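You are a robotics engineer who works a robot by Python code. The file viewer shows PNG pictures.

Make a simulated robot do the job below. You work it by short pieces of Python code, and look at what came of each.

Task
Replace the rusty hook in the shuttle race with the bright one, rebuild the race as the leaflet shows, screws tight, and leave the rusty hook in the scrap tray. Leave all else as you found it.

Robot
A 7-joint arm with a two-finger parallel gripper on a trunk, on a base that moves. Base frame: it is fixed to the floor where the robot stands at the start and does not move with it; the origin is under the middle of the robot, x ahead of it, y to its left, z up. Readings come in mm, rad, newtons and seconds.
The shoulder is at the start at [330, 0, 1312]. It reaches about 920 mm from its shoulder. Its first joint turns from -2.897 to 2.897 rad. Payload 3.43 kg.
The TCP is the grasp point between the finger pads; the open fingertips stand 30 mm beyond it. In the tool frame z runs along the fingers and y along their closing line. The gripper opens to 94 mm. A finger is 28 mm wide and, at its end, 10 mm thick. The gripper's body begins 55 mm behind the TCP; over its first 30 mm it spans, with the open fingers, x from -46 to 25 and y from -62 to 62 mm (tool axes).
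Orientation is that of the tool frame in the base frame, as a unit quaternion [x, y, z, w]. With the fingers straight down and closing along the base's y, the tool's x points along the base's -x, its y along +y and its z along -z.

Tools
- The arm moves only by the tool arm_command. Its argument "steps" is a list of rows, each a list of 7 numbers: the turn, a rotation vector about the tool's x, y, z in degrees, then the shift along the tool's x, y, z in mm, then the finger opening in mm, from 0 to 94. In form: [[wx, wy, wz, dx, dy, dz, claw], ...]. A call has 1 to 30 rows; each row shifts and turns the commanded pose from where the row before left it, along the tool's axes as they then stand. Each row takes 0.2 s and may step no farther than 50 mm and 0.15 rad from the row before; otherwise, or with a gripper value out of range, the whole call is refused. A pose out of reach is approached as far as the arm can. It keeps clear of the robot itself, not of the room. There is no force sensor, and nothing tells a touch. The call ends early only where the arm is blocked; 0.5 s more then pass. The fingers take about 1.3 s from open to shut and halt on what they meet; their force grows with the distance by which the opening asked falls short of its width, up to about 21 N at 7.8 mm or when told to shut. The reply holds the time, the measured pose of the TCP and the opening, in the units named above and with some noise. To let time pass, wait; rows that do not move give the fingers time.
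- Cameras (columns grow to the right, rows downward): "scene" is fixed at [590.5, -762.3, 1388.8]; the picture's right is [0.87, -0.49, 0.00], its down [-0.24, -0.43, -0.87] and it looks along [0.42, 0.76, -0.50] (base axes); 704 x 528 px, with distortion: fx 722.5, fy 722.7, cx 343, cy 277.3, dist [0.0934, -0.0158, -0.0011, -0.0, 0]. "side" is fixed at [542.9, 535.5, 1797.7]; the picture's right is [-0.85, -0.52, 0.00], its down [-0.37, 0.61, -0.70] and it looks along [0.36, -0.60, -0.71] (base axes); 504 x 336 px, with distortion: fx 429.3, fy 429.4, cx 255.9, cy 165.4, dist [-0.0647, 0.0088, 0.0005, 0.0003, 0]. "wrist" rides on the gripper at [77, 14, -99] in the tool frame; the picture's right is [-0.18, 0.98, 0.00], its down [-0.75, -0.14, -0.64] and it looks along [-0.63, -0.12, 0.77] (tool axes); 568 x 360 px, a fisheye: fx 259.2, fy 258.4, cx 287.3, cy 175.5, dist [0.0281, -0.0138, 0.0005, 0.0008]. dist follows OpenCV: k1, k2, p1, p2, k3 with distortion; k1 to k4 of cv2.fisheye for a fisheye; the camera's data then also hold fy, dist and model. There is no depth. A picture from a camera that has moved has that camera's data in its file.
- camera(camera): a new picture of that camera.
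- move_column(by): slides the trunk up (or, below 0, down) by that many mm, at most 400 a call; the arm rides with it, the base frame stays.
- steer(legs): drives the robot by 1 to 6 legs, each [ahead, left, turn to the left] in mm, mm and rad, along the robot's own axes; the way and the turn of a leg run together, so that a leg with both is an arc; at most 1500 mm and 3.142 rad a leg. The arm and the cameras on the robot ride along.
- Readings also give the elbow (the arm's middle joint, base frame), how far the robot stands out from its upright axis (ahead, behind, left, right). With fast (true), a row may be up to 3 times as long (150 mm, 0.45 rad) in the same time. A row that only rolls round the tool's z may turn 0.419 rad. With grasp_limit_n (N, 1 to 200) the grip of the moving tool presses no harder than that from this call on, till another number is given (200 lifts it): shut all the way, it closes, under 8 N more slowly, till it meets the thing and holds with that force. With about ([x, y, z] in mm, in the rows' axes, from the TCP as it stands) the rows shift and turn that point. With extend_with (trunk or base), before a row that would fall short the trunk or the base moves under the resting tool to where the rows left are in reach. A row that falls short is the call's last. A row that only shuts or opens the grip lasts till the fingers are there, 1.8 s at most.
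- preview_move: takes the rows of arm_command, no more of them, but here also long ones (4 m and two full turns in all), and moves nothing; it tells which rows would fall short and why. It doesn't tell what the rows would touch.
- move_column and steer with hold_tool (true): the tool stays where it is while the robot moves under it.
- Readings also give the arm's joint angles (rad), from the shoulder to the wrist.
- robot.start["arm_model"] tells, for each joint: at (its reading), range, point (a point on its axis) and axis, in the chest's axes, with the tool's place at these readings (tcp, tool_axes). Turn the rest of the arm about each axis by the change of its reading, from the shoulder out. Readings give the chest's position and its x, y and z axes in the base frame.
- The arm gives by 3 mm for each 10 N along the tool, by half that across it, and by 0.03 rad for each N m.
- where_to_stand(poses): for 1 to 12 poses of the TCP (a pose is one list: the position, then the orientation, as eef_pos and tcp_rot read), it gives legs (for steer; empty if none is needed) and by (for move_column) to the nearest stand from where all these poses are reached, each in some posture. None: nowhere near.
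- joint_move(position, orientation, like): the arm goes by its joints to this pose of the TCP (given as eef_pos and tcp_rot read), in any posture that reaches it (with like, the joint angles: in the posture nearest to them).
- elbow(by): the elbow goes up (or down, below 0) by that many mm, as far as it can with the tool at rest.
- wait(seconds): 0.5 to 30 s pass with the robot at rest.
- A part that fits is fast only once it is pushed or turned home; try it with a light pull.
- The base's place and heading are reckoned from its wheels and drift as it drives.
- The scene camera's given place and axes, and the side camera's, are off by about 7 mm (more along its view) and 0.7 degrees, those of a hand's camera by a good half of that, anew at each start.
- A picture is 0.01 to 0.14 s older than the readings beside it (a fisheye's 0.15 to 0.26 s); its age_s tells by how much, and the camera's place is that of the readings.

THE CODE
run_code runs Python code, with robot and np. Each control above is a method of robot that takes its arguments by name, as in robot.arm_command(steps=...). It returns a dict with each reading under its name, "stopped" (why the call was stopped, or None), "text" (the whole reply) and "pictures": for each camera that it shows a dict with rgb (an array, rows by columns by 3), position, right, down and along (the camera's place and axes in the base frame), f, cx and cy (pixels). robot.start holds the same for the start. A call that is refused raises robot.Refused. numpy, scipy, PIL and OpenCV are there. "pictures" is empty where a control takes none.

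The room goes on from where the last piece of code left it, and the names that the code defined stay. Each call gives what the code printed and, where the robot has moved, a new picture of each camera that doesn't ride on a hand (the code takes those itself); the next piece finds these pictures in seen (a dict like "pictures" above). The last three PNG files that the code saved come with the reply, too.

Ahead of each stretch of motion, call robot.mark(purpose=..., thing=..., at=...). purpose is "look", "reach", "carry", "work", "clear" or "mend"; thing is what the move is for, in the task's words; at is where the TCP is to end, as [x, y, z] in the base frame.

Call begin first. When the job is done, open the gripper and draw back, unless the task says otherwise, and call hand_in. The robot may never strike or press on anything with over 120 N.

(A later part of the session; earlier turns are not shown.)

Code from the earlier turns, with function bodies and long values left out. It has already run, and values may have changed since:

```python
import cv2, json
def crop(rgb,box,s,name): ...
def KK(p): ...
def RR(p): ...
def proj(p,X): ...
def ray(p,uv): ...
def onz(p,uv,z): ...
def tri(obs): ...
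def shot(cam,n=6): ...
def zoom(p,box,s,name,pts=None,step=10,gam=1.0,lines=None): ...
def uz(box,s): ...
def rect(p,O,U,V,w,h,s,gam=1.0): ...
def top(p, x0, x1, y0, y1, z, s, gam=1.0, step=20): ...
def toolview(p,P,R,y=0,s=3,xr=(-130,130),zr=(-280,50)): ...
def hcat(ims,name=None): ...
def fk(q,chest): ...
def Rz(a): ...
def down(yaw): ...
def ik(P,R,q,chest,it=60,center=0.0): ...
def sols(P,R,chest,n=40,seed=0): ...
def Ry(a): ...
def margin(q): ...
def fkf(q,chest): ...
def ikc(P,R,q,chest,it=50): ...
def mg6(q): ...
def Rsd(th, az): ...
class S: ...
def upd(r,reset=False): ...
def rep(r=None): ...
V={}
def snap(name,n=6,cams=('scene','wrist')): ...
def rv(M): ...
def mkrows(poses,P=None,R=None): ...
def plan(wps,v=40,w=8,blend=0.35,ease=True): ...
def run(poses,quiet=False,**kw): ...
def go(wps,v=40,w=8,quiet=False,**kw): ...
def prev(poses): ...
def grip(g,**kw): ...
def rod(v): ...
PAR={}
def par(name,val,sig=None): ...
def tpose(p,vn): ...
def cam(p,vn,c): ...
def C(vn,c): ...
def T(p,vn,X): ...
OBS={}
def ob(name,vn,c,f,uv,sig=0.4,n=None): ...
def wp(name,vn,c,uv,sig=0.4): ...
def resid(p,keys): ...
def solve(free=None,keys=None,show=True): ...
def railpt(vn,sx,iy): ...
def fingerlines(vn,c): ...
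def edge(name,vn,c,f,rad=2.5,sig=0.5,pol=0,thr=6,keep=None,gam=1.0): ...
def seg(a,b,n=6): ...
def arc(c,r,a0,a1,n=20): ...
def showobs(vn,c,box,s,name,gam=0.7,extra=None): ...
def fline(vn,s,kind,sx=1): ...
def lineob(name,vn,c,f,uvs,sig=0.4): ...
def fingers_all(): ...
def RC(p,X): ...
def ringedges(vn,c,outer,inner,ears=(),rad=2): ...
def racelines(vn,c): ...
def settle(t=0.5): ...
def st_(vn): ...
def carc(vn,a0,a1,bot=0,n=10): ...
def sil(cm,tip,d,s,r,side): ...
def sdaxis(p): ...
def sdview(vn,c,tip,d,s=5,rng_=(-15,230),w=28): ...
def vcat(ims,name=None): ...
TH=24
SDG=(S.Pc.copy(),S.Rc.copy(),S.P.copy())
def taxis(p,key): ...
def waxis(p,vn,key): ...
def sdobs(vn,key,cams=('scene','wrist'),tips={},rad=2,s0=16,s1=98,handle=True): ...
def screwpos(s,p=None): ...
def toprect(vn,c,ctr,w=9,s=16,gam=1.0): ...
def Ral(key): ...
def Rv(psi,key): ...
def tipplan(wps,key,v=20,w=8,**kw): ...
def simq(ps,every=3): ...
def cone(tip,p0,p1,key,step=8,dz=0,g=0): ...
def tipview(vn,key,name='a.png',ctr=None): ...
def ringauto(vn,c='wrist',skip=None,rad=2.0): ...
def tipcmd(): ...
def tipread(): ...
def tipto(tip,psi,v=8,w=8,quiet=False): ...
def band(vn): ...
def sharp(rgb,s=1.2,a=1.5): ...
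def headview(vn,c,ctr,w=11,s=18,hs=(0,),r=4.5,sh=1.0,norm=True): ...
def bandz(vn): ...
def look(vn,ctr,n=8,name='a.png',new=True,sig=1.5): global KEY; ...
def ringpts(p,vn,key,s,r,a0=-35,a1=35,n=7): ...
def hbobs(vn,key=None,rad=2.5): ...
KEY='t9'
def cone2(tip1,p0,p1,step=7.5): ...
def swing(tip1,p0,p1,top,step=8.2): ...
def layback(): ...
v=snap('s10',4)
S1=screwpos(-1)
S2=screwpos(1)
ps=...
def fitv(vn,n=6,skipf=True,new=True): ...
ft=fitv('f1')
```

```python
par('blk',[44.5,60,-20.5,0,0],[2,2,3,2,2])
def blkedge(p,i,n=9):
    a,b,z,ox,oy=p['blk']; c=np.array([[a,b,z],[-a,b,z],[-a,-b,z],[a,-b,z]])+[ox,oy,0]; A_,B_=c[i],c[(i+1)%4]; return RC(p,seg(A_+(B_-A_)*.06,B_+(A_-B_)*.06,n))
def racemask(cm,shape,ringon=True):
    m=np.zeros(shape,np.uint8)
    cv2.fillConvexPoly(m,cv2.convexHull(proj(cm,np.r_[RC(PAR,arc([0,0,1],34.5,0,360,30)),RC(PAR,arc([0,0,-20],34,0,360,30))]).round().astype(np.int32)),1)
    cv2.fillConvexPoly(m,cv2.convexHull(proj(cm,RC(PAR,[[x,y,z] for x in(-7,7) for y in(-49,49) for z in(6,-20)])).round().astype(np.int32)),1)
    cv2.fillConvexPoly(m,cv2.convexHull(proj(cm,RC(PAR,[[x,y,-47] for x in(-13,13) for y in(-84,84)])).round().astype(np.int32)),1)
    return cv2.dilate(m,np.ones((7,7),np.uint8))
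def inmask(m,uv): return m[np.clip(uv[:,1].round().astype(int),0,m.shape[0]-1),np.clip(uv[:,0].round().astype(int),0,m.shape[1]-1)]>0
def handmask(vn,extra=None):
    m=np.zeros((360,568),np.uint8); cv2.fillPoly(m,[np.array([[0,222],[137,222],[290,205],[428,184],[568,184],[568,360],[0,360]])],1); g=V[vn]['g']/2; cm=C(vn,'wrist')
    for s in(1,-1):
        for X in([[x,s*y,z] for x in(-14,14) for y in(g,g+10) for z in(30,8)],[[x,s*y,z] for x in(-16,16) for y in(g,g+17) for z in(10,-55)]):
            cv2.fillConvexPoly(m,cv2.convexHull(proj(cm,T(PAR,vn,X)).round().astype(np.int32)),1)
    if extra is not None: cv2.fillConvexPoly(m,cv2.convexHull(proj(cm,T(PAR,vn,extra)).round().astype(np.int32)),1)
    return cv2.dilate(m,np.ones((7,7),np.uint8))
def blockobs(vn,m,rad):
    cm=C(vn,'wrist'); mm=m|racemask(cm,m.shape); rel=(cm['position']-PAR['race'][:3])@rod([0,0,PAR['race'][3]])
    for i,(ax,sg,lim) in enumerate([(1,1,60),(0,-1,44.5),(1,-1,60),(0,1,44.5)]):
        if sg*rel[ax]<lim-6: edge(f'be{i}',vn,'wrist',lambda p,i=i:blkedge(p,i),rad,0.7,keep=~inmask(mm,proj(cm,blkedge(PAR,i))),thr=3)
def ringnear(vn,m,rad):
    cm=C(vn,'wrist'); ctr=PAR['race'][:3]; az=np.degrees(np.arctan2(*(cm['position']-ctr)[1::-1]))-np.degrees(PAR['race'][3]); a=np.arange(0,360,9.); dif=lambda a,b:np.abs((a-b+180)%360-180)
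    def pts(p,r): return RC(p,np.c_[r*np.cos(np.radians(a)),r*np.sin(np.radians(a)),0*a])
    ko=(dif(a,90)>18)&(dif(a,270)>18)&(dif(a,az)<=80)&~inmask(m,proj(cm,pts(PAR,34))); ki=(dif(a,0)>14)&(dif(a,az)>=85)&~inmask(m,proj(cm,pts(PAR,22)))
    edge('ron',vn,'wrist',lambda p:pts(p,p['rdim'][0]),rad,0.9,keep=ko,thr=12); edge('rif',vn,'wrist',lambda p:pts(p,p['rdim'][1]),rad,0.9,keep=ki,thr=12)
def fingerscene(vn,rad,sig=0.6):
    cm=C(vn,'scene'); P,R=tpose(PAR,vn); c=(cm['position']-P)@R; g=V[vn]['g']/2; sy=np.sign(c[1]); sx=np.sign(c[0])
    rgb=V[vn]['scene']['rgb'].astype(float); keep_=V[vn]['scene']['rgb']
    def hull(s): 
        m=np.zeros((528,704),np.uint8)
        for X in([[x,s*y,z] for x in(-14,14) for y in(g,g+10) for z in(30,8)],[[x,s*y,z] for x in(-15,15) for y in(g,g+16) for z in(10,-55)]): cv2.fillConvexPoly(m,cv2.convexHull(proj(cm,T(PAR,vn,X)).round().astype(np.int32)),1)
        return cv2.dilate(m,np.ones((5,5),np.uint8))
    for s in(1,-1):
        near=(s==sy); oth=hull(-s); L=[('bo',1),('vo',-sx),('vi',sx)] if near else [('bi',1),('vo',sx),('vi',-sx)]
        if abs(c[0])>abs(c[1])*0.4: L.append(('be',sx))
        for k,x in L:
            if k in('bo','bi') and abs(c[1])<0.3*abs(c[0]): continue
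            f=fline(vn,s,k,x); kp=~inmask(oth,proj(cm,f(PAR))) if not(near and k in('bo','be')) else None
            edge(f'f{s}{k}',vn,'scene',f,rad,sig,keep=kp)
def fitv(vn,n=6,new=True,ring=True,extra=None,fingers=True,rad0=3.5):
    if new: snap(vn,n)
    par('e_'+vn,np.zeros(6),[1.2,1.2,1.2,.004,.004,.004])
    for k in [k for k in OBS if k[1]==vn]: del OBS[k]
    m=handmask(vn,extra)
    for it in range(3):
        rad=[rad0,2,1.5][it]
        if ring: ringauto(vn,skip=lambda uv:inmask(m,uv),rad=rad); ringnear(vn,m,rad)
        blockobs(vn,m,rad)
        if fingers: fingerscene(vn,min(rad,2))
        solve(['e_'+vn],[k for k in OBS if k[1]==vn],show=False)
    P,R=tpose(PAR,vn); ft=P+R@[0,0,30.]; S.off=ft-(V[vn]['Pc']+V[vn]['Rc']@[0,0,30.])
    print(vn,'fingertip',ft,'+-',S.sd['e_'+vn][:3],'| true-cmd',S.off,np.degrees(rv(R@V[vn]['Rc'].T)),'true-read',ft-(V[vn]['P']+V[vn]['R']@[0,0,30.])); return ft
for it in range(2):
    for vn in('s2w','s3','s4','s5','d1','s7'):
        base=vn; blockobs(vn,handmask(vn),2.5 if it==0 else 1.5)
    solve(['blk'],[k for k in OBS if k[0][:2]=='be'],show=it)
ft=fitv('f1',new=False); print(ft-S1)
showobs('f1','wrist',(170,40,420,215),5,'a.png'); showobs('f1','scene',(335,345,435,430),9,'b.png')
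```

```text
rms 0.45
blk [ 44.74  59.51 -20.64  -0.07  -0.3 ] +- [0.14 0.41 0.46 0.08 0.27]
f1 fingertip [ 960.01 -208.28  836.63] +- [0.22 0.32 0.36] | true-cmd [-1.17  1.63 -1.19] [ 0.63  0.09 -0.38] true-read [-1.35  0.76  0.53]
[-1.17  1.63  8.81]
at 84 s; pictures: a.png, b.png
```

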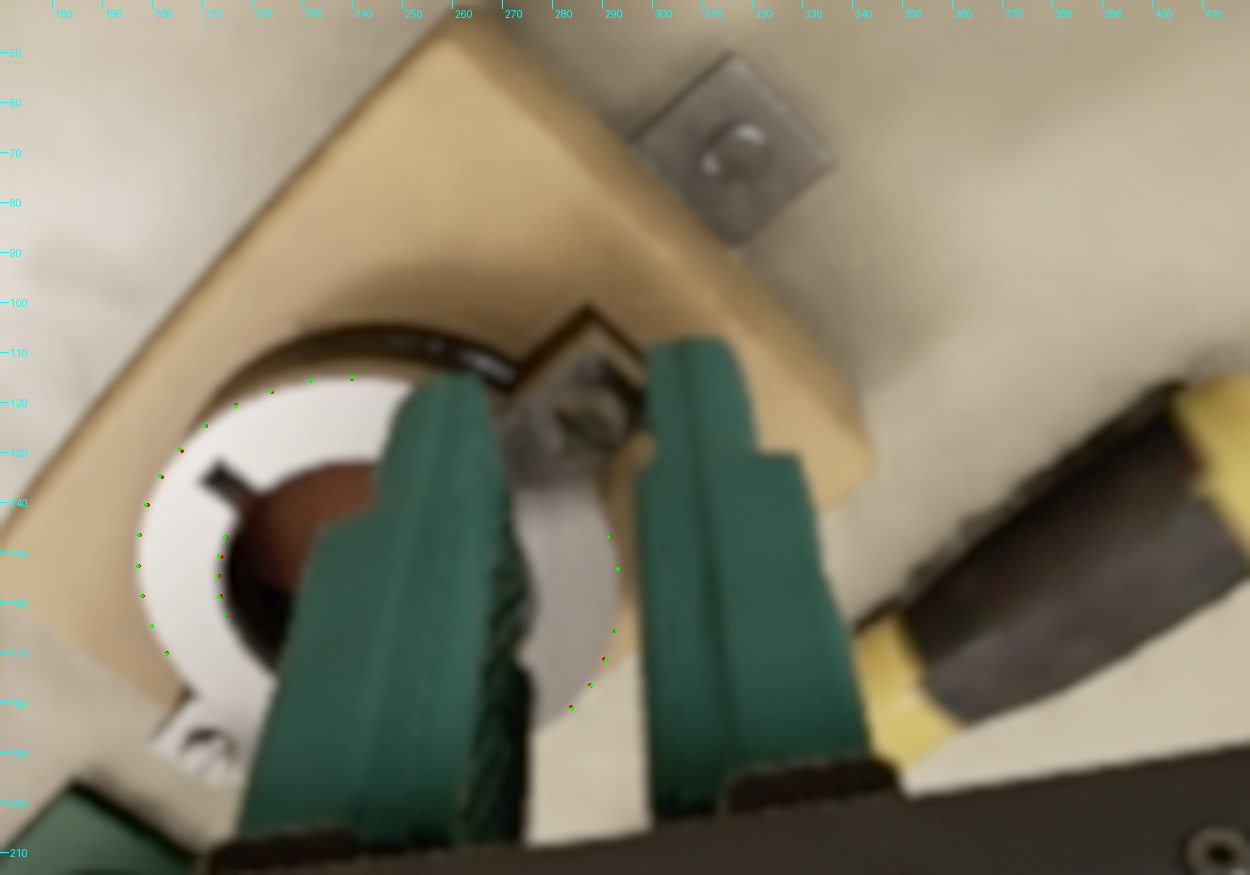

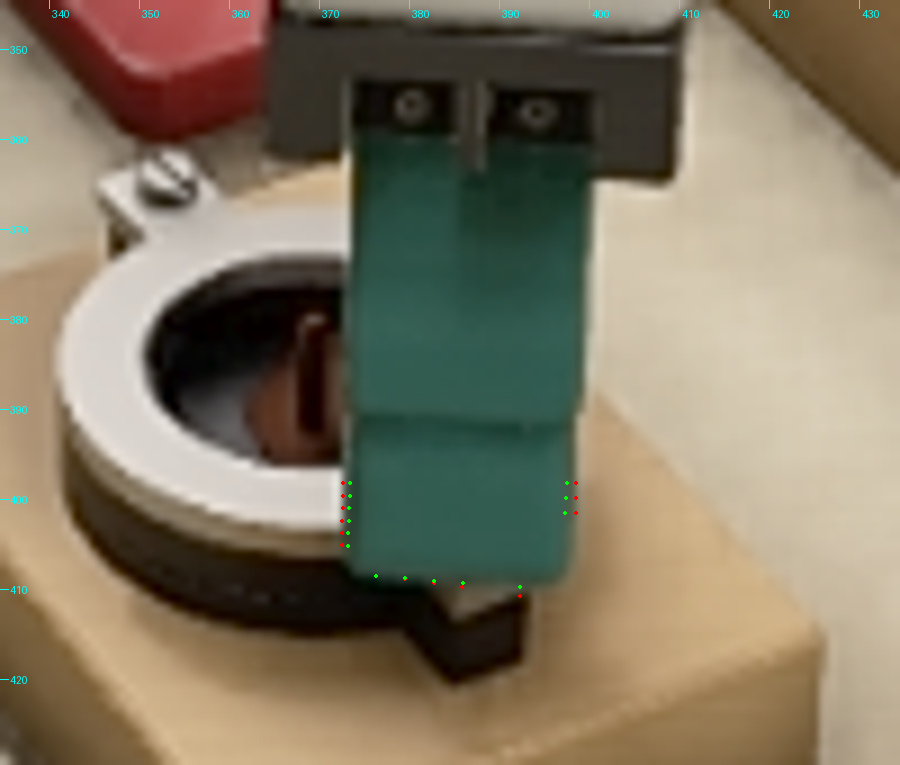

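```python
def rebase(vn):
    P,R=tpose(PAR,vn); S.Pc=P.copy(); S.Rc=R.copy()
def fpose(ft,psi): R=down(psi); return np.array(ft,float)-R@[0,0,30.],R
rebase('f1')
P,R=fpose(S1+[0,0,1.4],-227)
go([(P+[0,0,4],R,16,4),(P,R,16,3)]); settle()
ft=fitv('f2'); print(ft-S1)
zoom(V['f2']['wrist'],(230,80,340,180),9,'a.png',gam=0.6,lines=[proj(C('f2','wrist'),arc(S1+[0,0,h],4.25,0,360,30)) for h in(1.2,5.2)],pts=proj(C('f2','wrist'),T(PAR,'f2',[[0,0,30.],[0,0,26.]])))
```

```text
t 85.9 stopped None P [ 961.5 -211.   859.4] dP [ 0.32 -1.09  0.18] dR [-0.92 -0.1   0.33] g 16.4 q [-0.57  1.35  2.25  1.48 -1.37 -0.87  2.9 ] elb [862.1, 24.2, 1278.2] chest [545.0, -144.7, 1382.5]
t 86.4 stopped None P [ 961.5 -211.   859.4] dP [ 0.32 -1.09  0.18] dR [-0.92 -0.1   0.33] g 16.4 q [-0.57  1.35  2.25  1.48 -1.37 -0.87  2.9 ] elb [862.1, 24.2, 1278.2] chest [545.0, -144.7, 1382.5]
f2 fingertip [ 960.11 -210.12  829.41] +- [0.19 0.29 0.32] | true-cmd [-1.07 -0.21  0.19] [-0.73 -0.04  0.03] true-read [-1.44  1.36  0.01]
[-1.07 -0.21  1.59]
at 86 s; pictures: scene, side, a.png
```

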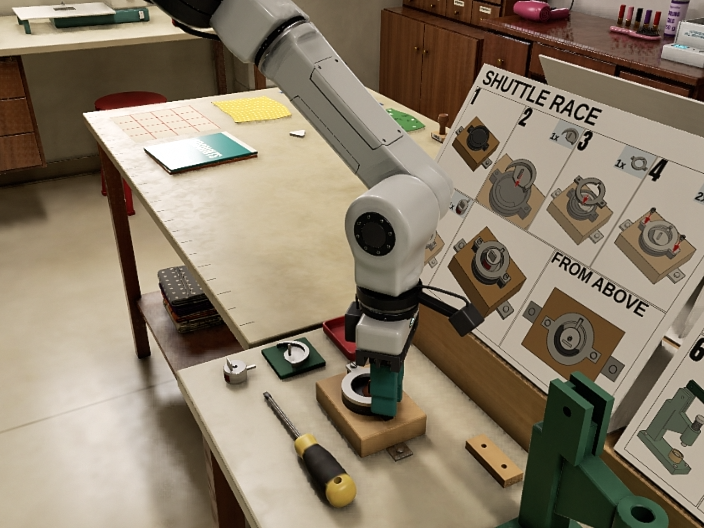

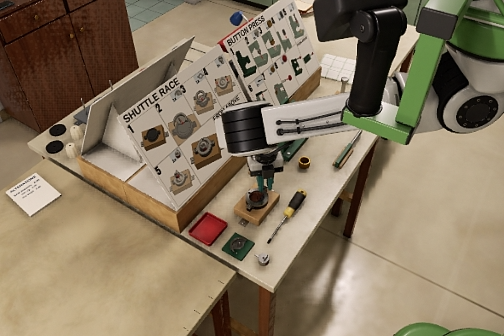

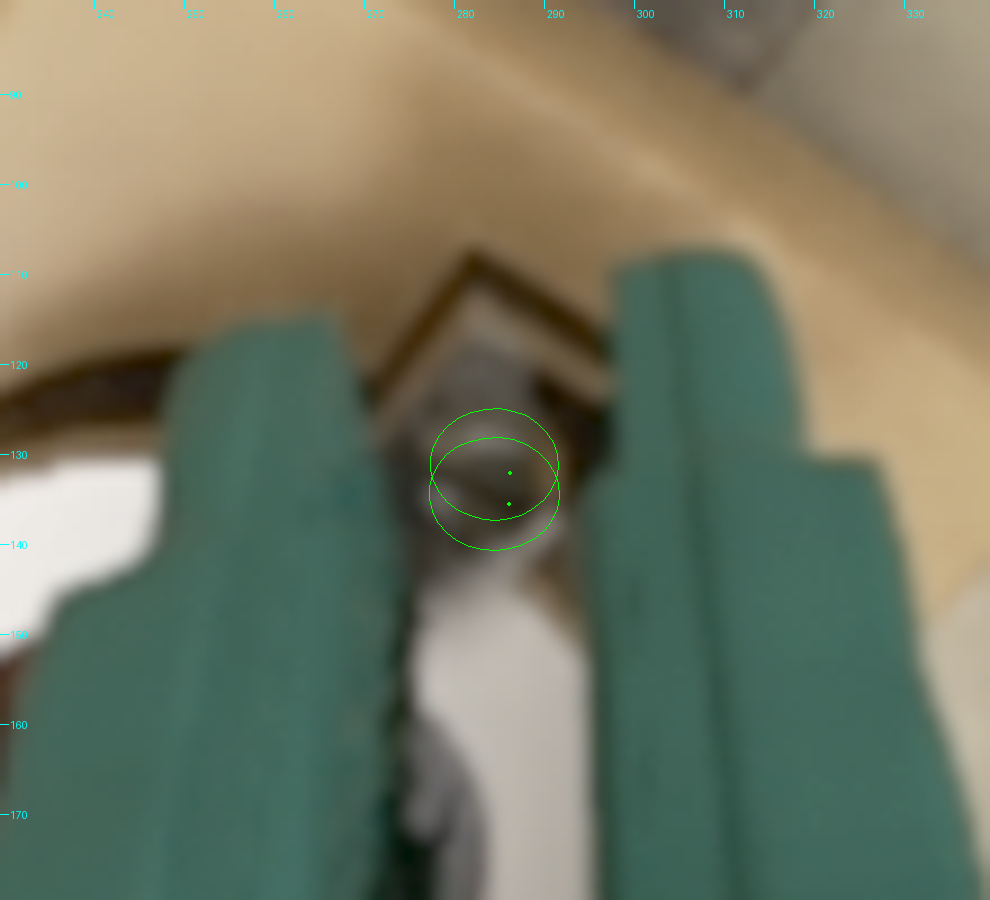

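```python
# undo the re-basing: the earlier error was play in the joints, not drift
Pn0,Rn0=tpose(PAR,'f1'); dR_=V['f1']['Rc']@Rn0.T; S.Pc=V['f1']['Pc']+dR_@(S.Pc-Pn0); S.Rc=dR_@S.Rc
def ftc(): return S.Pc+S.Rc@[0,0,30.]
print(ftc()-S1)
robot.mark(purpose='work',thing='spin the near screw out',at=(S1+[0,0,33]).round().tolist())
P,R=fpose(ftc()+[1.0,0.2,-0.2],-227); S.psi=-227
run([(P,R,16),(P,R,0)])
def roll(dpsi,step=23.5,g=None,quiet=True):
    n=int(np.ceil(abs(dpsi)/step)); g=S.gc if g is None else g
    rows=[[0,0,-dpsi/n,0,0,0,g]]*n; r=robot.arm_command(steps=rows); upd(r); S.Rc=S.Rc@Rz(-dpsi); S.psi+=dpsi; S.gc=g
    if r['stopped'] or 'short' in r['text']: print('!!',r['text'])
    if not quiet: rep()
v=snap('f3',4)
roll(120,quiet=False); settle()
ft=fitv('f4'); print(ft-S1)
def gapview(vn,s=7): return zoom({'rgb':sharp(V[vn]['wrist']['rgb'],1.3,0.8)},(255,95,315,165),s,None,gam=0.55)
hcat([gapview(v) for v in('f2','f3','f4')],'a.png')
```

```text
[ 1.19 -1.71  2.61]
t 87.3 stopped None P [ 961.9 -210.5  858. ] dP [-1.47  0.92 -2.23] dR [-0.15 -0.06 -0.13] g 8.1 q [-0.56  1.35  2.25  1.47 -1.37 -0.88  2.91] elb [863.6, 21.1, 1279.0] chest [545.1, -144.6, 1382.5]
t 89.0 stopped None P [ 962.  -210.8  858.3] dP [-1.37  0.62 -1.93] dR [-0.16  0.02  0.26] g 8.0 q [-0.67  1.23  2.09  1.48 -1.23 -1.05  0.86] elb [836.0, 40.5, 1237.4] chest [545.1, -144.9, 1382.2]
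t 89.5 stopped None P [ 962.  -210.9  858.3] dP [-1.37  0.52 -1.93] dR [0.   0.   0.26] g 8.0 q [-0.67  1.23  2.09  1.48 -1.23 -1.05  0.86] elb [836.0, 40.5, 1237.4] chest [545.0, -144.8, 1382.2]
f4 fingertip [ 961.01 -209.72  829.3 ] +- [0.15 0.12 0.19] | true-cmd [-2.36  1.69 -0.93] [0.05 0.14 0.06] true-read [-0.99  1.18  1.  ]
[-0.17  0.19  1.48]
at 90 s; pictures: scene, side, a.png
```

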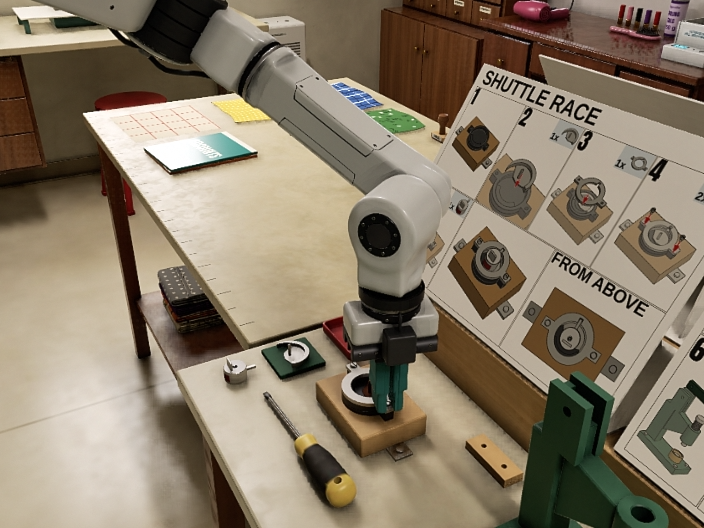

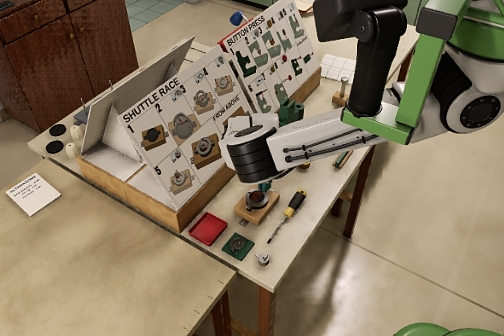

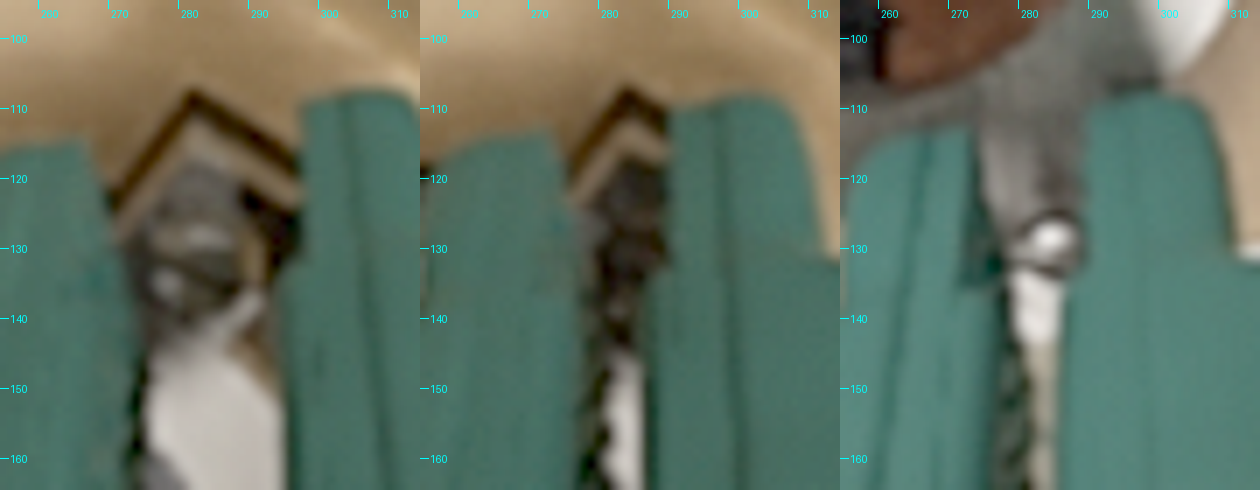

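```python
def roll(dpsi,dz=0,step=23.5,g=None,quiet=True,dxy=(0,0),pre=None,post=None):
    n=int(np.ceil(abs(dpsi)/step)); g=S.gc if g is None else g; ps=[]
    if pre is not None: ps.append((S.Pc,S.Rc,pre))
    ps+=[(S.Pc+np.array([dxy[0],dxy[1],dz])*i/n,S.Rc@Rz(-dpsi*i/n),g) for i in range(1,n+1)]
    if post is not None: ps.append((ps[-1][0],ps[-1][1],post))
    S.psi+=dpsi
    return run(ps,quiet,fast=True) if (dz or any(dxy)) else run(ps,quiet)
roll(213,dz=3.5,quiet=False); settle()
ft=fitv('f5'); print(ft-S1)
hcat([gapview(v) for v in('f2','f4','f5')],'a.png')
```

```text
t 92.1 stopped None P [ 962.7 -211.   859.8] dP [-0.67  0.42 -3.93] dR [-0.07 -0.09  0.26] g 8.0 q [-0.9   0.71  1.57  1.54 -0.71 -1.55 -2.51] elb [727.8, 22.7, 1099.3] chest [545.2, -143.8, 1381.7]
t 92.6 stopped None P [ 962.7 -211.   859.8] dP [-0.67  0.42 -3.93] dR [ 0.02 -0.16  0.26] g 8.0 q [-0.9   0.71  1.57  1.54 -0.71 -1.55 -2.51] elb [727.8, 22.7, 1099.3] chest [545.2, -143.7, 1381.7]
f5 fingertip [ 960.91 -209.93  830.38] +- [0.28 0.41 0.41] | true-cmd [-2.46  1.49 -3.35] [ 0.06 -0.24  0.08] true-read [-1.87  1.06  0.58]
[-0.27 -0.02  2.56]
at 93 s; pictures: scene, side, a.png
```

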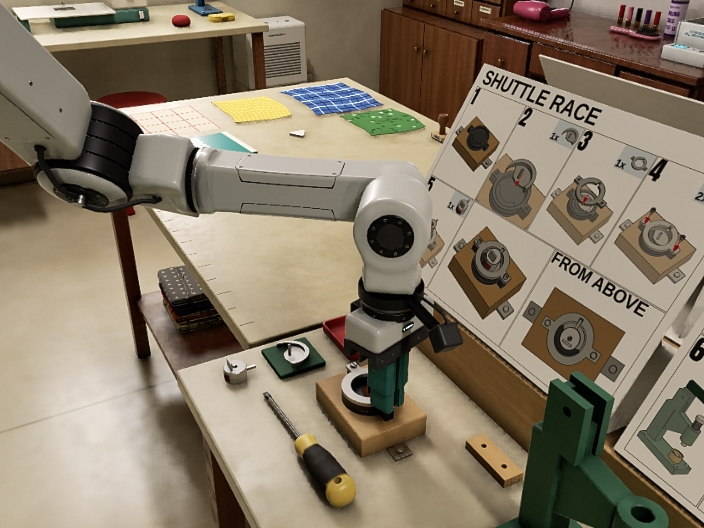

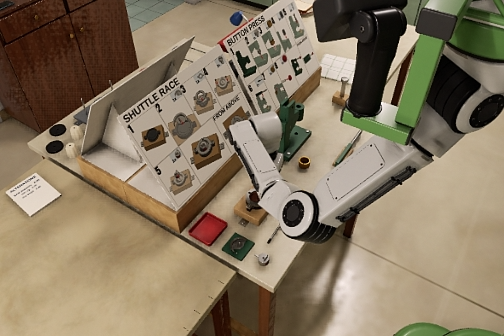

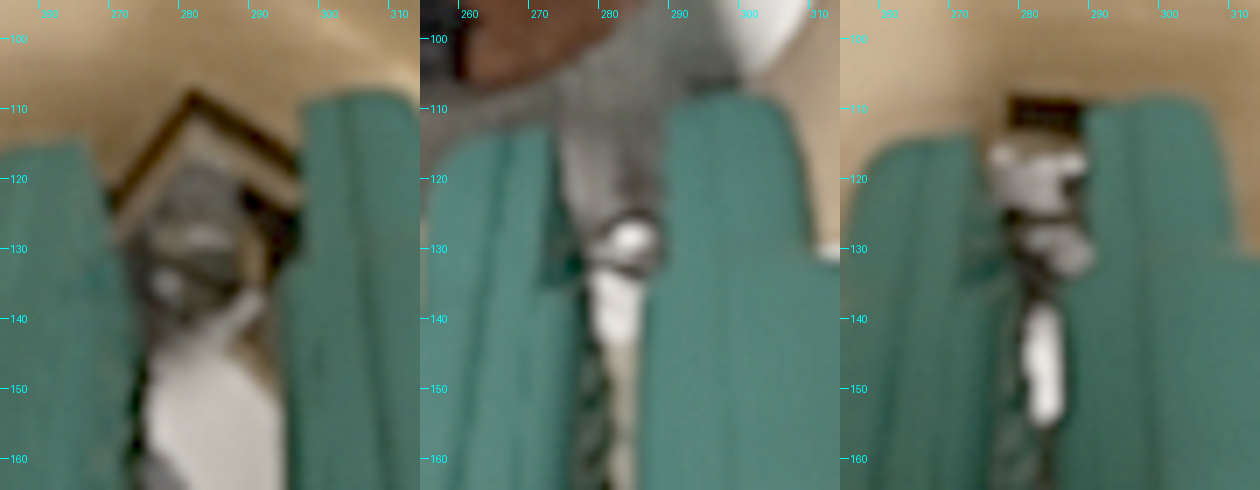

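```python
grip(16,quiet=True)
roll(-333,dz=-2.6,quiet=False); settle()
ft=fitv('f6'); print(ft-S1)
hcat([gapview(v) for v in('f2','f5','f6')],'a.png')
```

```text
t 97.3 stopped None P [ 961.4 -211.4  858.7] dP [-1.97  0.02 -2.43] dR [ 0.01 -0.26 -0.13] g 16.1 q [-0.56  1.36  2.27  1.48 -1.38 -0.87  2.89] elb [866.2, 17.9, 1282.1] chest [545.0, -143.8, 1381.8]
t 97.8 stopped None P [ 961.8 -211.1  858.8] dP [-1.57  0.32 -2.33] dR [ 0.01 -0.26 -0.03] g 16.1 q [-0.56  1.36  2.27  1.47 -1.38 -0.87  2.89] elb [867.7, 18.5, 1281.6] chest [545.0, -143.8, 1381.8]
f6 fingertip [ 961.22 -209.73  829.49] +- [0.2  0.28 0.34] | true-cmd [-2.15  1.69 -1.64] [ 0.14 -0.14 -0.37] true-read [-0.72  1.37  0.69]
[0.04 0.18 1.67]
at 98 s; pictures: scene, side, a.png
```

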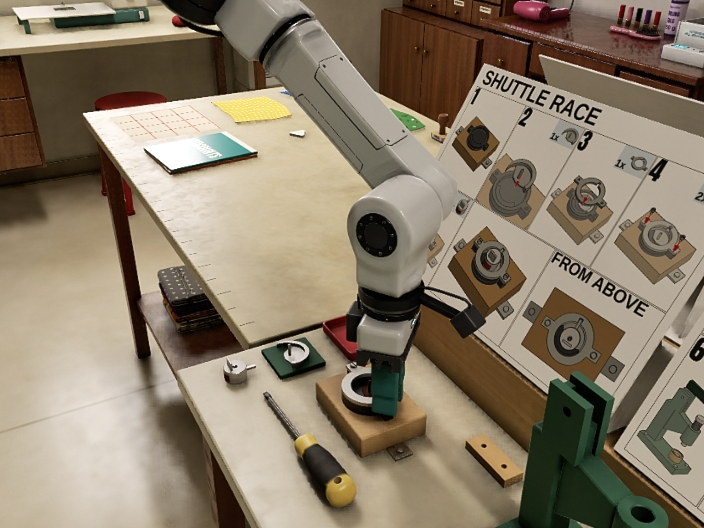

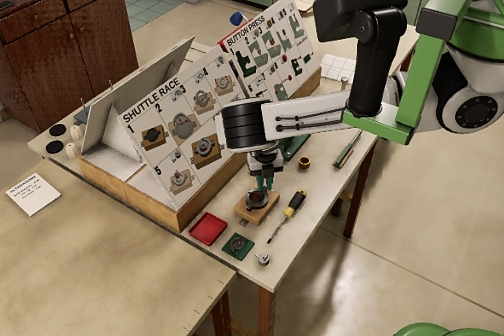

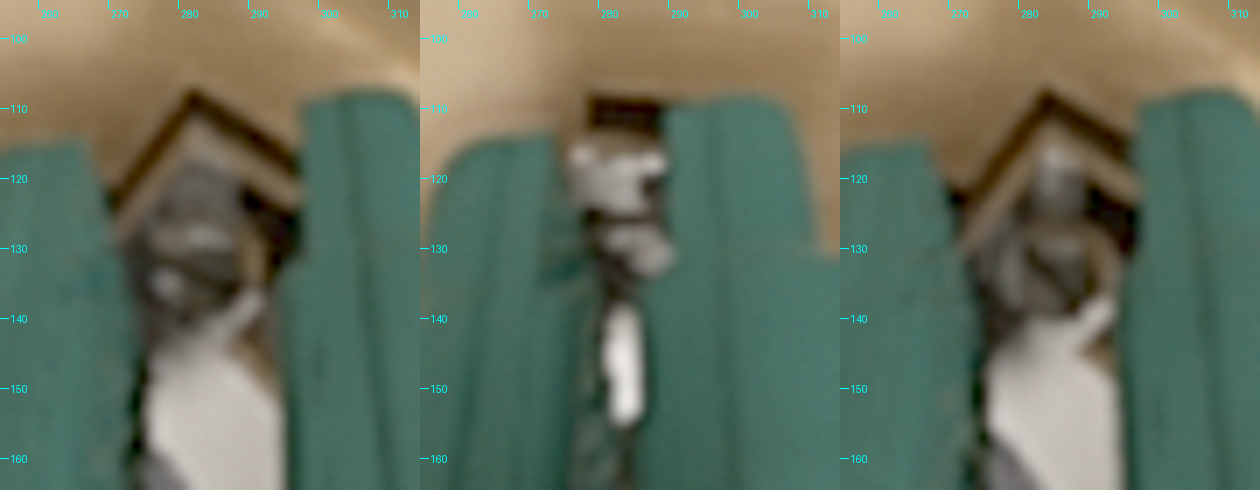

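```python
roll(355,dz=4,g=0,pre=0,quiet=False); settle()
ft=fitv('f7'); print(ft-S1)
hcat([gapview(v) for v in('f5','f6','f7')],'a.png')
```

```text
t 102.1 stopped None P [ 962.4 -210.2  860.2] dP [-0.97  1.22 -4.93] dR [0.2  0.16 0.3 ] g 7.8 q [-0.91  0.64  1.5   1.55 -0.63 -1.6  -2.83] elb [712.8, 7.6, 1084.2] chest [546.1, -144.5, 1382.8]
t 102.6 stopped None P [ 962.4 -210.3  860.3] dP [-0.97  1.12 -4.83] dR [0.2  0.16 0.41] g 7.8 q [-0.91  0.64  1.5   1.55 -0.63 -1.6  -2.84] elb [712.8, 7.6, 1084.2] chest [546.1, -144.6, 1382.7]
f7 fingertip [ 961.18 -209.31  830.  ] +- [0.22 0.44 0.42] | true-cmd [-2.19  2.11 -5.13] [0.49 0.12 0.12] true-read [-1.14  0.89 -0.3 ]
[0.   0.6  2.18]
at 103 s; pictures: scene, side, a.png
```

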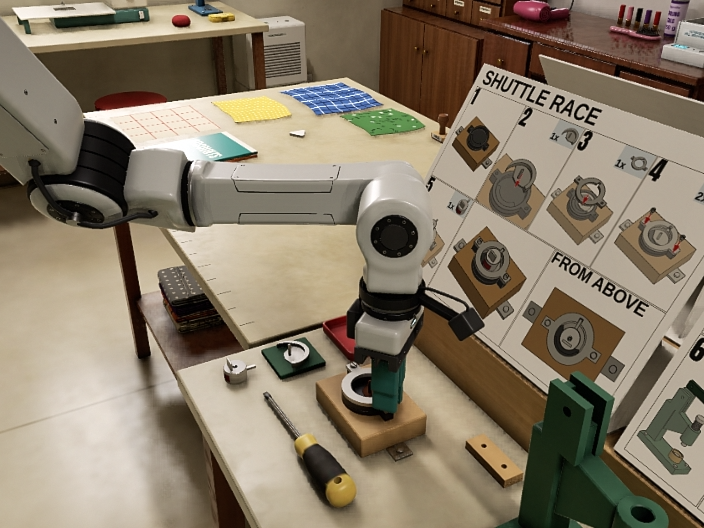

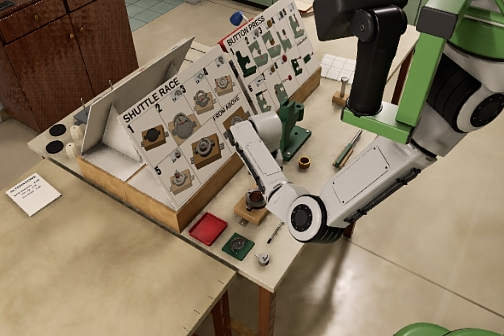

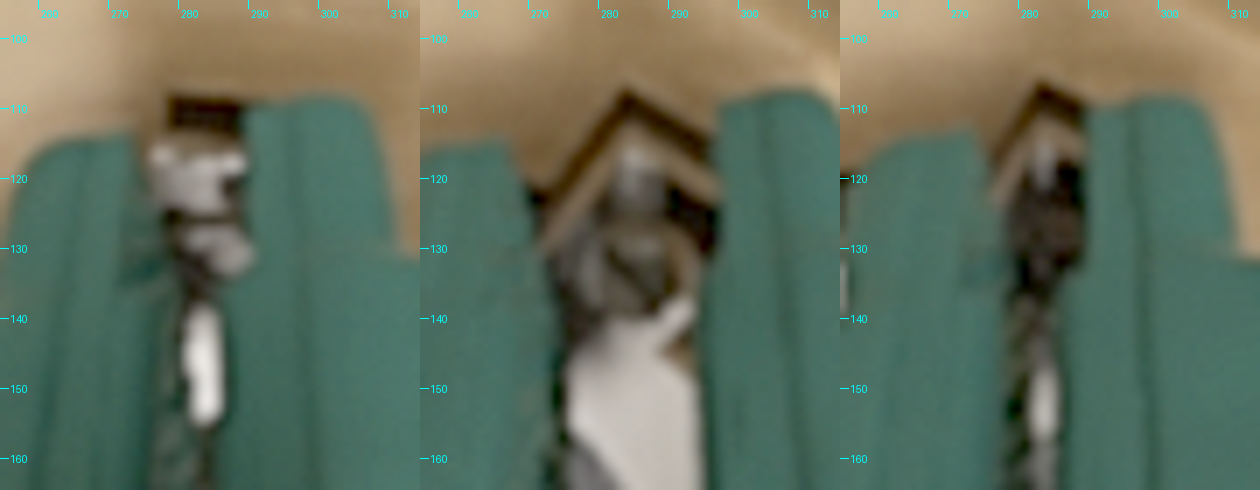

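```python
roll(-355,dz=-3.0,g=16,pre=16,quiet=False)
v=snap('f8',4)
roll(355,dz=4,g=0,pre=0,quiet=False); settle()
ft=fitv('f9'); print(ft-S1)
hcat([gapview(v) for v in('f6','f8','f9')],'a.png')
```

```text
t 106.9 stopped None P [ 962.5 -211.1  858.5] dP [-0.87  0.32 -3.63] dR [-0.05 -0.11 -0.18] g 15.7 q [-0.55  1.36  2.26  1.46 -1.38 -0.87  2.9 ] elb [864.7, 18.4, 1283.0] chest [545.3, -144.2, 1383.8]
t 111.3 stopped None P [ 962.8 -211.   859.4] dP [-0.57  0.42 -6.73] dR [-0.05  0.15  0.46] g 7.9 q [-0.91  0.63  1.48  1.55 -0.63 -1.61 -2.83] elb [711.2, 7.1, 1085.0] chest [546.0, -145.4, 1381.3]
t 111.8 stopped None P [ 962.7 -211.   859.4] dP [-0.67  0.42 -6.73] dR [-0.    0.26  0.15] g 7.9 q [-0.91  0.63  1.49  1.55 -0.63 -1.61 -2.82] elb [711.9, 5.1, 1084.5] chest [546.0, -145.4, 1381.2]
f9 fingertip [ 961.63 -210.58  830.38] +- [0.23 0.41 0.41] | true-cmd [-1.74  0.84 -5.75] [ 0.14  0.14 -0.07] true-read [-0.94  0.42  0.98]
[ 0.45 -0.67  2.56]
at 112 s; pictures: scene, side, a.png
```

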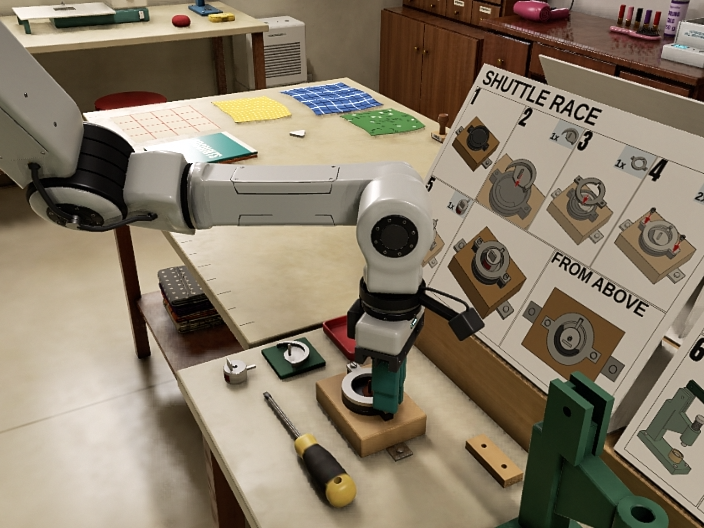

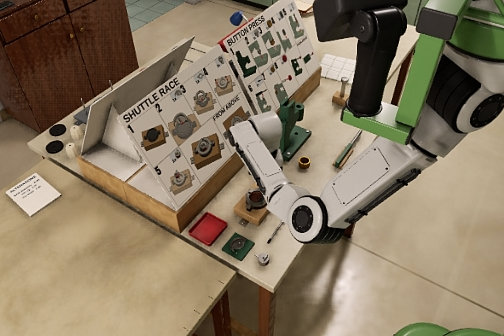

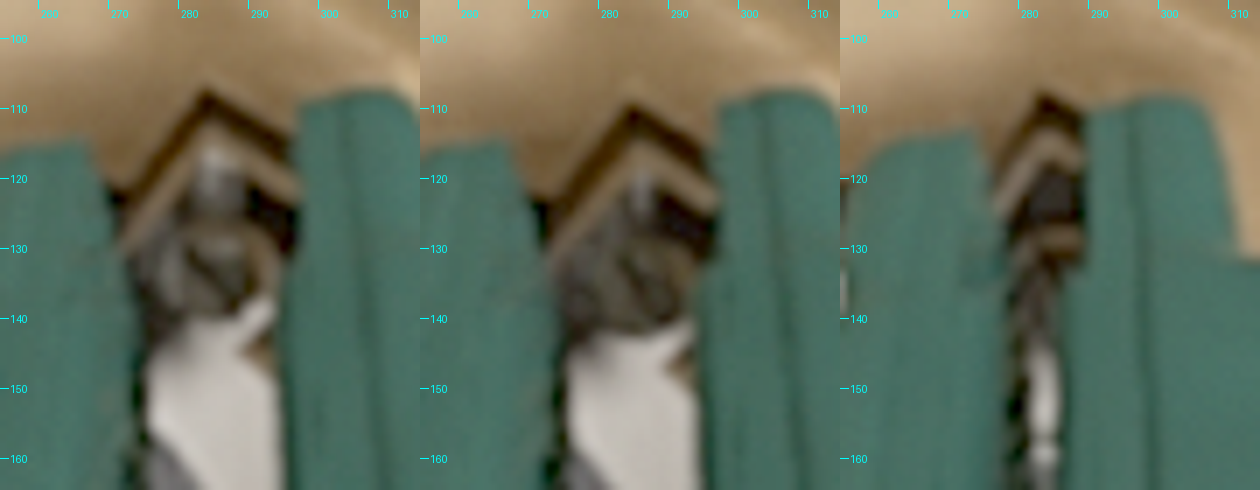

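```python
roll(-70,dz=-3.0,g=16,pre=16,quiet=False); settle()
ft=fitv('f10',8); print(ft-S1, S.psi)
vcat([hcat([headview('f10','scene',S1+[0,0,2],hs=hs,w=11,s=18,r=4.25) for hs in((),(-2,),(2,6.2))]),hcat([headview('f10','wrist',S1+[0,0,2],hs=hs,w=14,s=14,r=4.25) for hs in((),(-2,),(2,6.2))])],'a.png')
```

```text
t 113.3 stopped None P [ 963.2 -211.4  859. ] dP [-0.17  0.02 -4.13] dR [-0.36 -0.07 -0.1 ] g 15.9 q [-0.86  0.85  1.7   1.52 -0.85 -1.44 -1.77] elb [754.4, 35.9, 1133.5] chest [545.9, -145.3, 1381.7]
t 113.8 stopped None P [ 963.1 -211.5  859.1] dP [-0.27 -0.08 -4.03] dR [-0.36 -0.07  0.15] g 15.9 q [-0.86  0.84  1.7   1.52 -0.85 -1.44 -1.77] elb [754.4, 35.9, 1133.5] chest [545.9, -145.3, 1381.8]
f10 fingertip [ 962.46 -210.74  829.72] +- [0.26 0.46 0.54] | true-cmd [-0.91  0.68 -3.41] [ 0.05 -0.05  0.37] true-read [-0.68  0.95  0.62]
[ 1.28 -0.83  1.9 ] 58
at 114 s; pictures: scene, side, a.png
```

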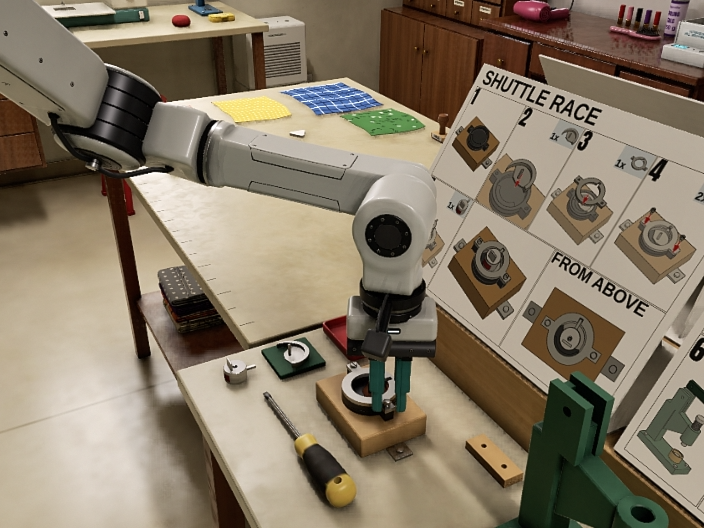

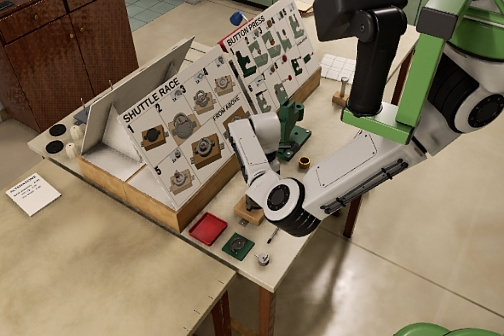

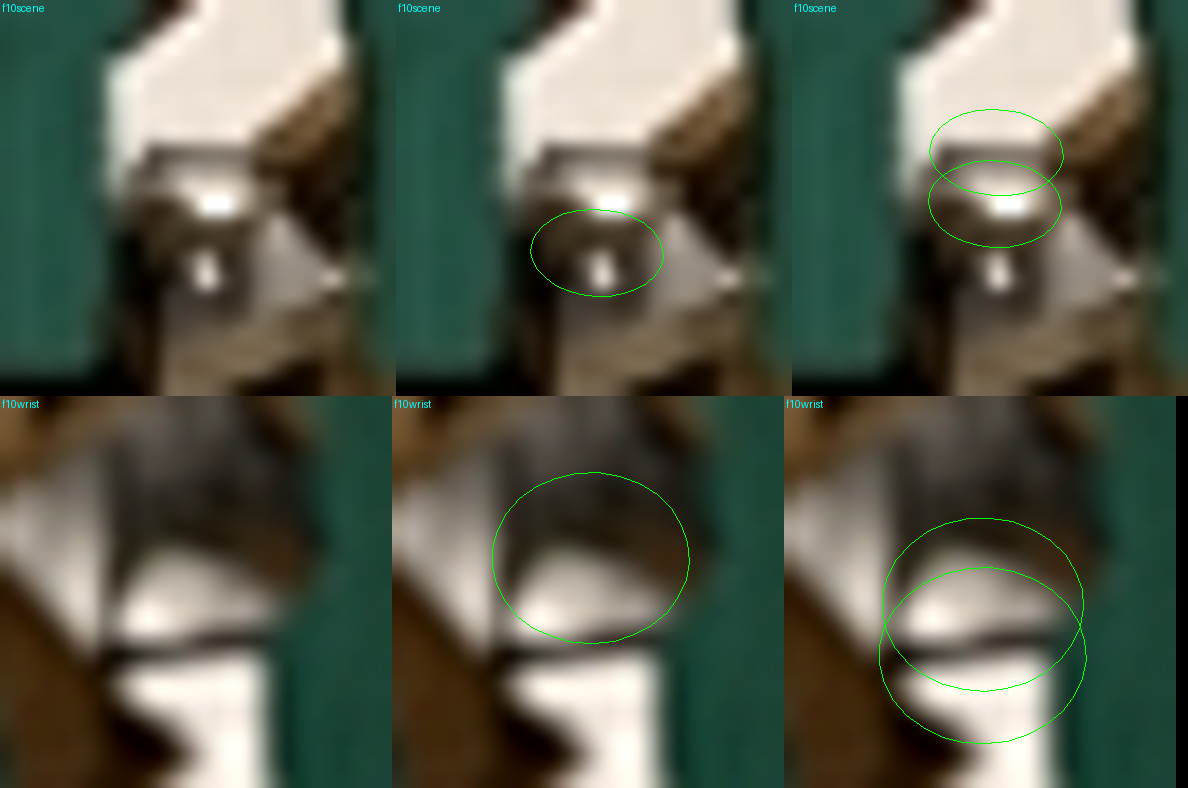

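```python
roll(-285,dz=1.0,dxy=(-0.8,0.6),quiet=False); z0=S.P[2]
roll(355,dz=3.5,g=0,pre=0,quiet=False); settle(); print('rise',S.P[2]-z0)
ft=fitv('f11'); print(ft-S1)
hcat([gapview(v) for v in('f9','f11')],'a.png')
```

```text
t 116.9 stopped None P [ 960.9 -211.2  862.2] dP [-1.67 -0.38 -1.93] dR [ 0.15  0.06 -0.03] g 15.9 q [-0.56  1.37  2.26  1.48 -1.38 -0.88  2.89] elb [864.4, 20.1, 1283.2] chest [546.3, -144.9, 1380.0]
t 121.2 stopped None P [ 962.1 -210.7  862.3] dP [-0.47  0.12 -5.33] dR [-0.01  0.51  0.66] g 8.1 q [-0.91  0.64  1.49  1.55 -0.64 -1.61 -2.84] elb [713.4, 9.5, 1083.3] chest [546.2, -144.1, 1382.4]
t 121.7 stopped None P [ 962.1 -210.7  862.3] dP [-0.47  0.12 -5.33] dR [0.05 0.36 0.82] g 8.1 q [-0.91  0.64  1.49  1.55 -0.64 -1.61 -2.84] elb [713.4, 9.5, 1083.3] chest [546.2, -144.0, 1382.3]
rise 0.09999999999990905
f11 fingertip [ 960.47 -209.68  832.37] +- [0.23 0.43 0.42] | true-cmd [-2.1   1.14 -5.26] [0.26 0.25 0.51] true-read [-1.44  1.    0.07]
[-0.71  0.23  4.55]
at 122 s; pictures: scene, side, a.png
```

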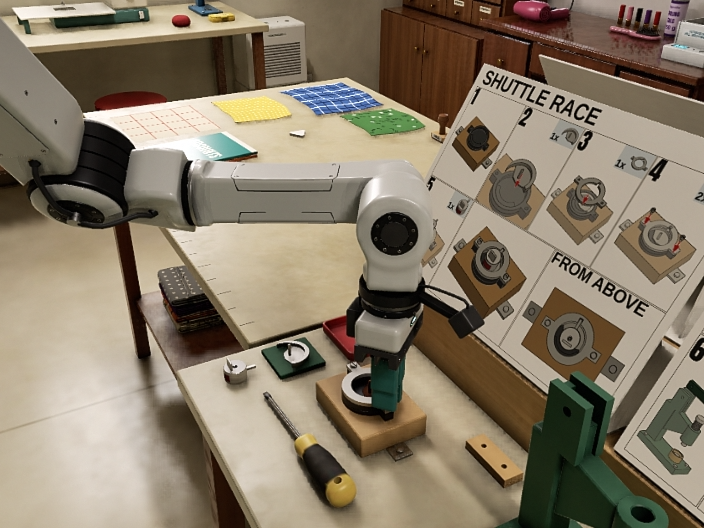

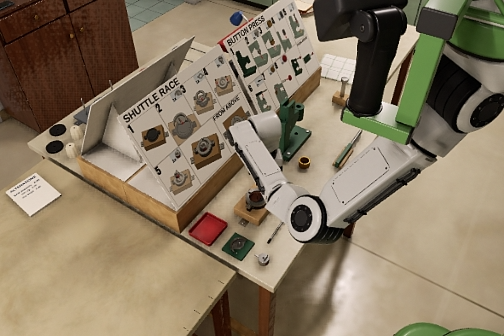

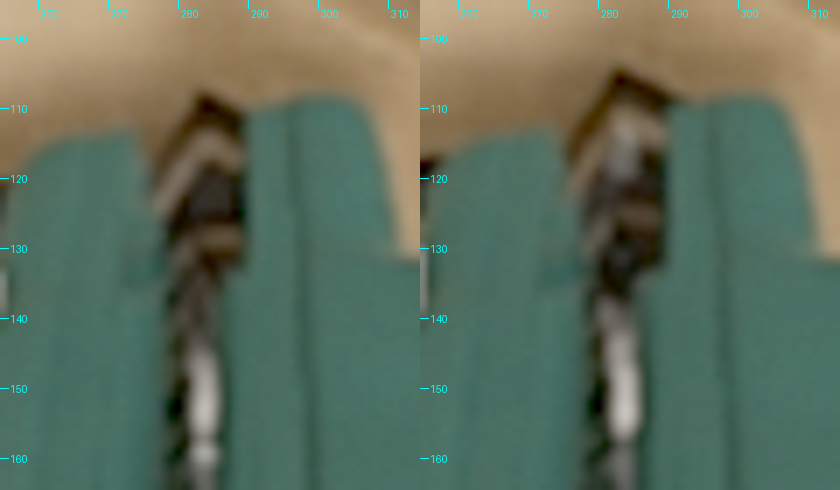

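```python
roll(-70,dz=-2.5,g=16,pre=16); 
v=snap('f12',6); par('e_f12',np.zeros(6))
roll(-285,dz=0.0,quiet=False); z0=S.P[2]
roll(355,dz=3.5,g=0,pre=0,quiet=False); settle(); print('rise',S.P[2]-z0)
ft=fitv('f13'); print(ft-S1)
hcat([gapview('f13'),headview('f10','scene',S1+[0,0,2],hs=(2,6.2),w=11,s=18,r=4.25),headview('f12','scene',S1+[0,0,2],hs=(2,6.2),w=11,s=18,r=4.25)],'a.png')
```

```text
t 126.4 stopped None P [ 962.2 -211.   861.1] dP [-0.37 -0.18 -4.03] dR [ 0.27 -0.24  0.08] g 16.0 q [-0.56  1.36  2.26  1.47 -1.37 -0.88  2.89] elb [868.1, 20.8, 1282.6] chest [546.2, -144.0, 1382.5]
t 131.0 stopped None P [ 962.4 -211.1  864.4] dP [-0.17 -0.28 -4.23] dR [0.2  0.16 0.56] g 8.0 q [-0.91  0.64  1.49  1.57 -0.64 -1.61 -2.84] elb [714.5, 8.8, 1088.5] chest [546.2, -144.1, 1382.8]
t 131.5 stopped None P [ 962.3 -211.2  864.4] dP [-0.27 -0.38 -4.23] dR [ 0.21 -0.1   0.3 ] g 8.0 q [-0.91  0.64  1.5   1.57 -0.64 -1.61 -2.84] elb [714.8, 10.9, 1086.8] chest [546.2, -144.0, 1382.8]
rise 3.2999999999999545
f13 fingertip [ 960.8  -209.65  834.89] +- [0.24 0.46 0.45] | true-cmd [-1.76  1.16 -3.75] [ 0.5  -0.18  0.  ] true-read [-1.55  1.44  0.49]
[-0.37  0.26  7.06]
at 131 s; pictures: scene, side, a.png
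```

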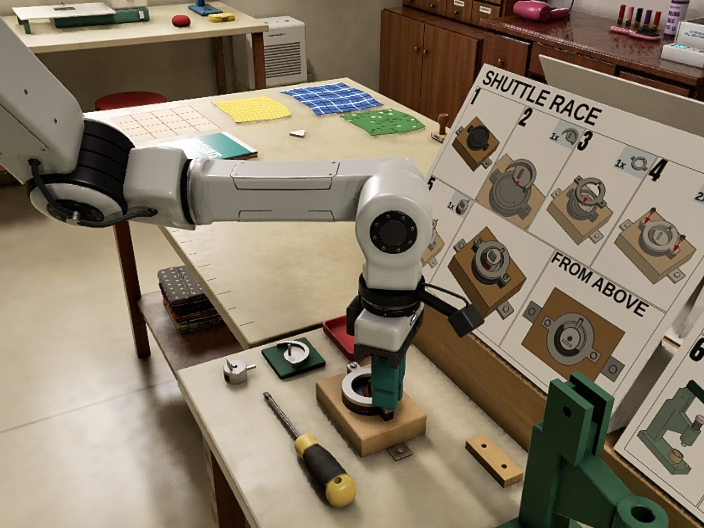

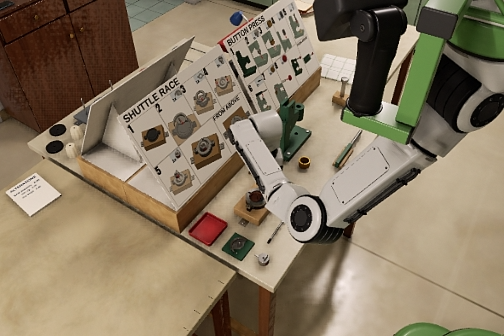

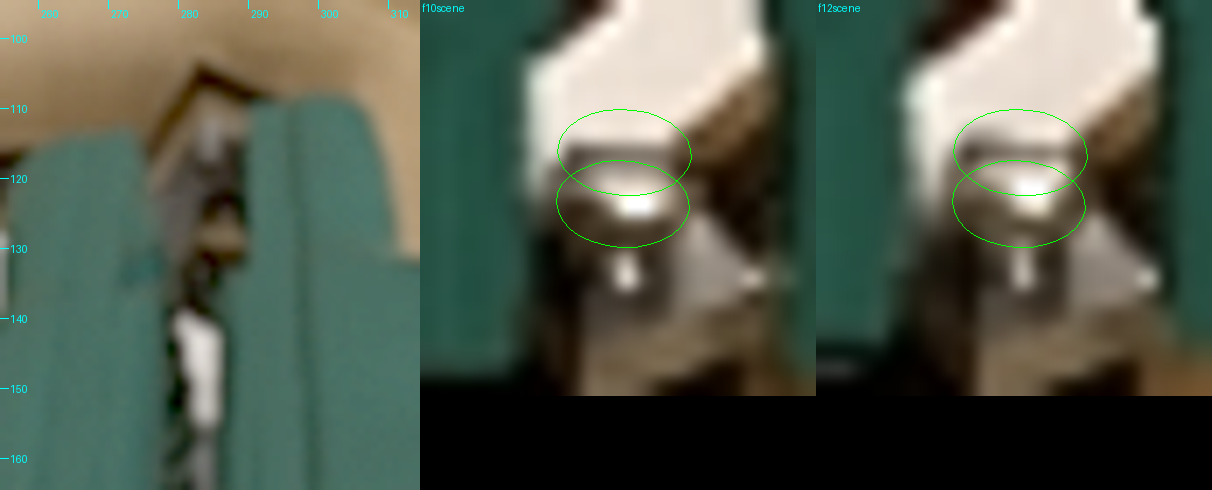

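```python
c=C('s0','scene')
zoom(V['s0']['scene'],(440,340,570,500),7,'a.png',gam=0.7)
zoom(V['s4']['wrist'],(340,100,480,230),7,'b.png',gam=0.7)
```

```text
at 131 s; pictures: a.png, b.png
```

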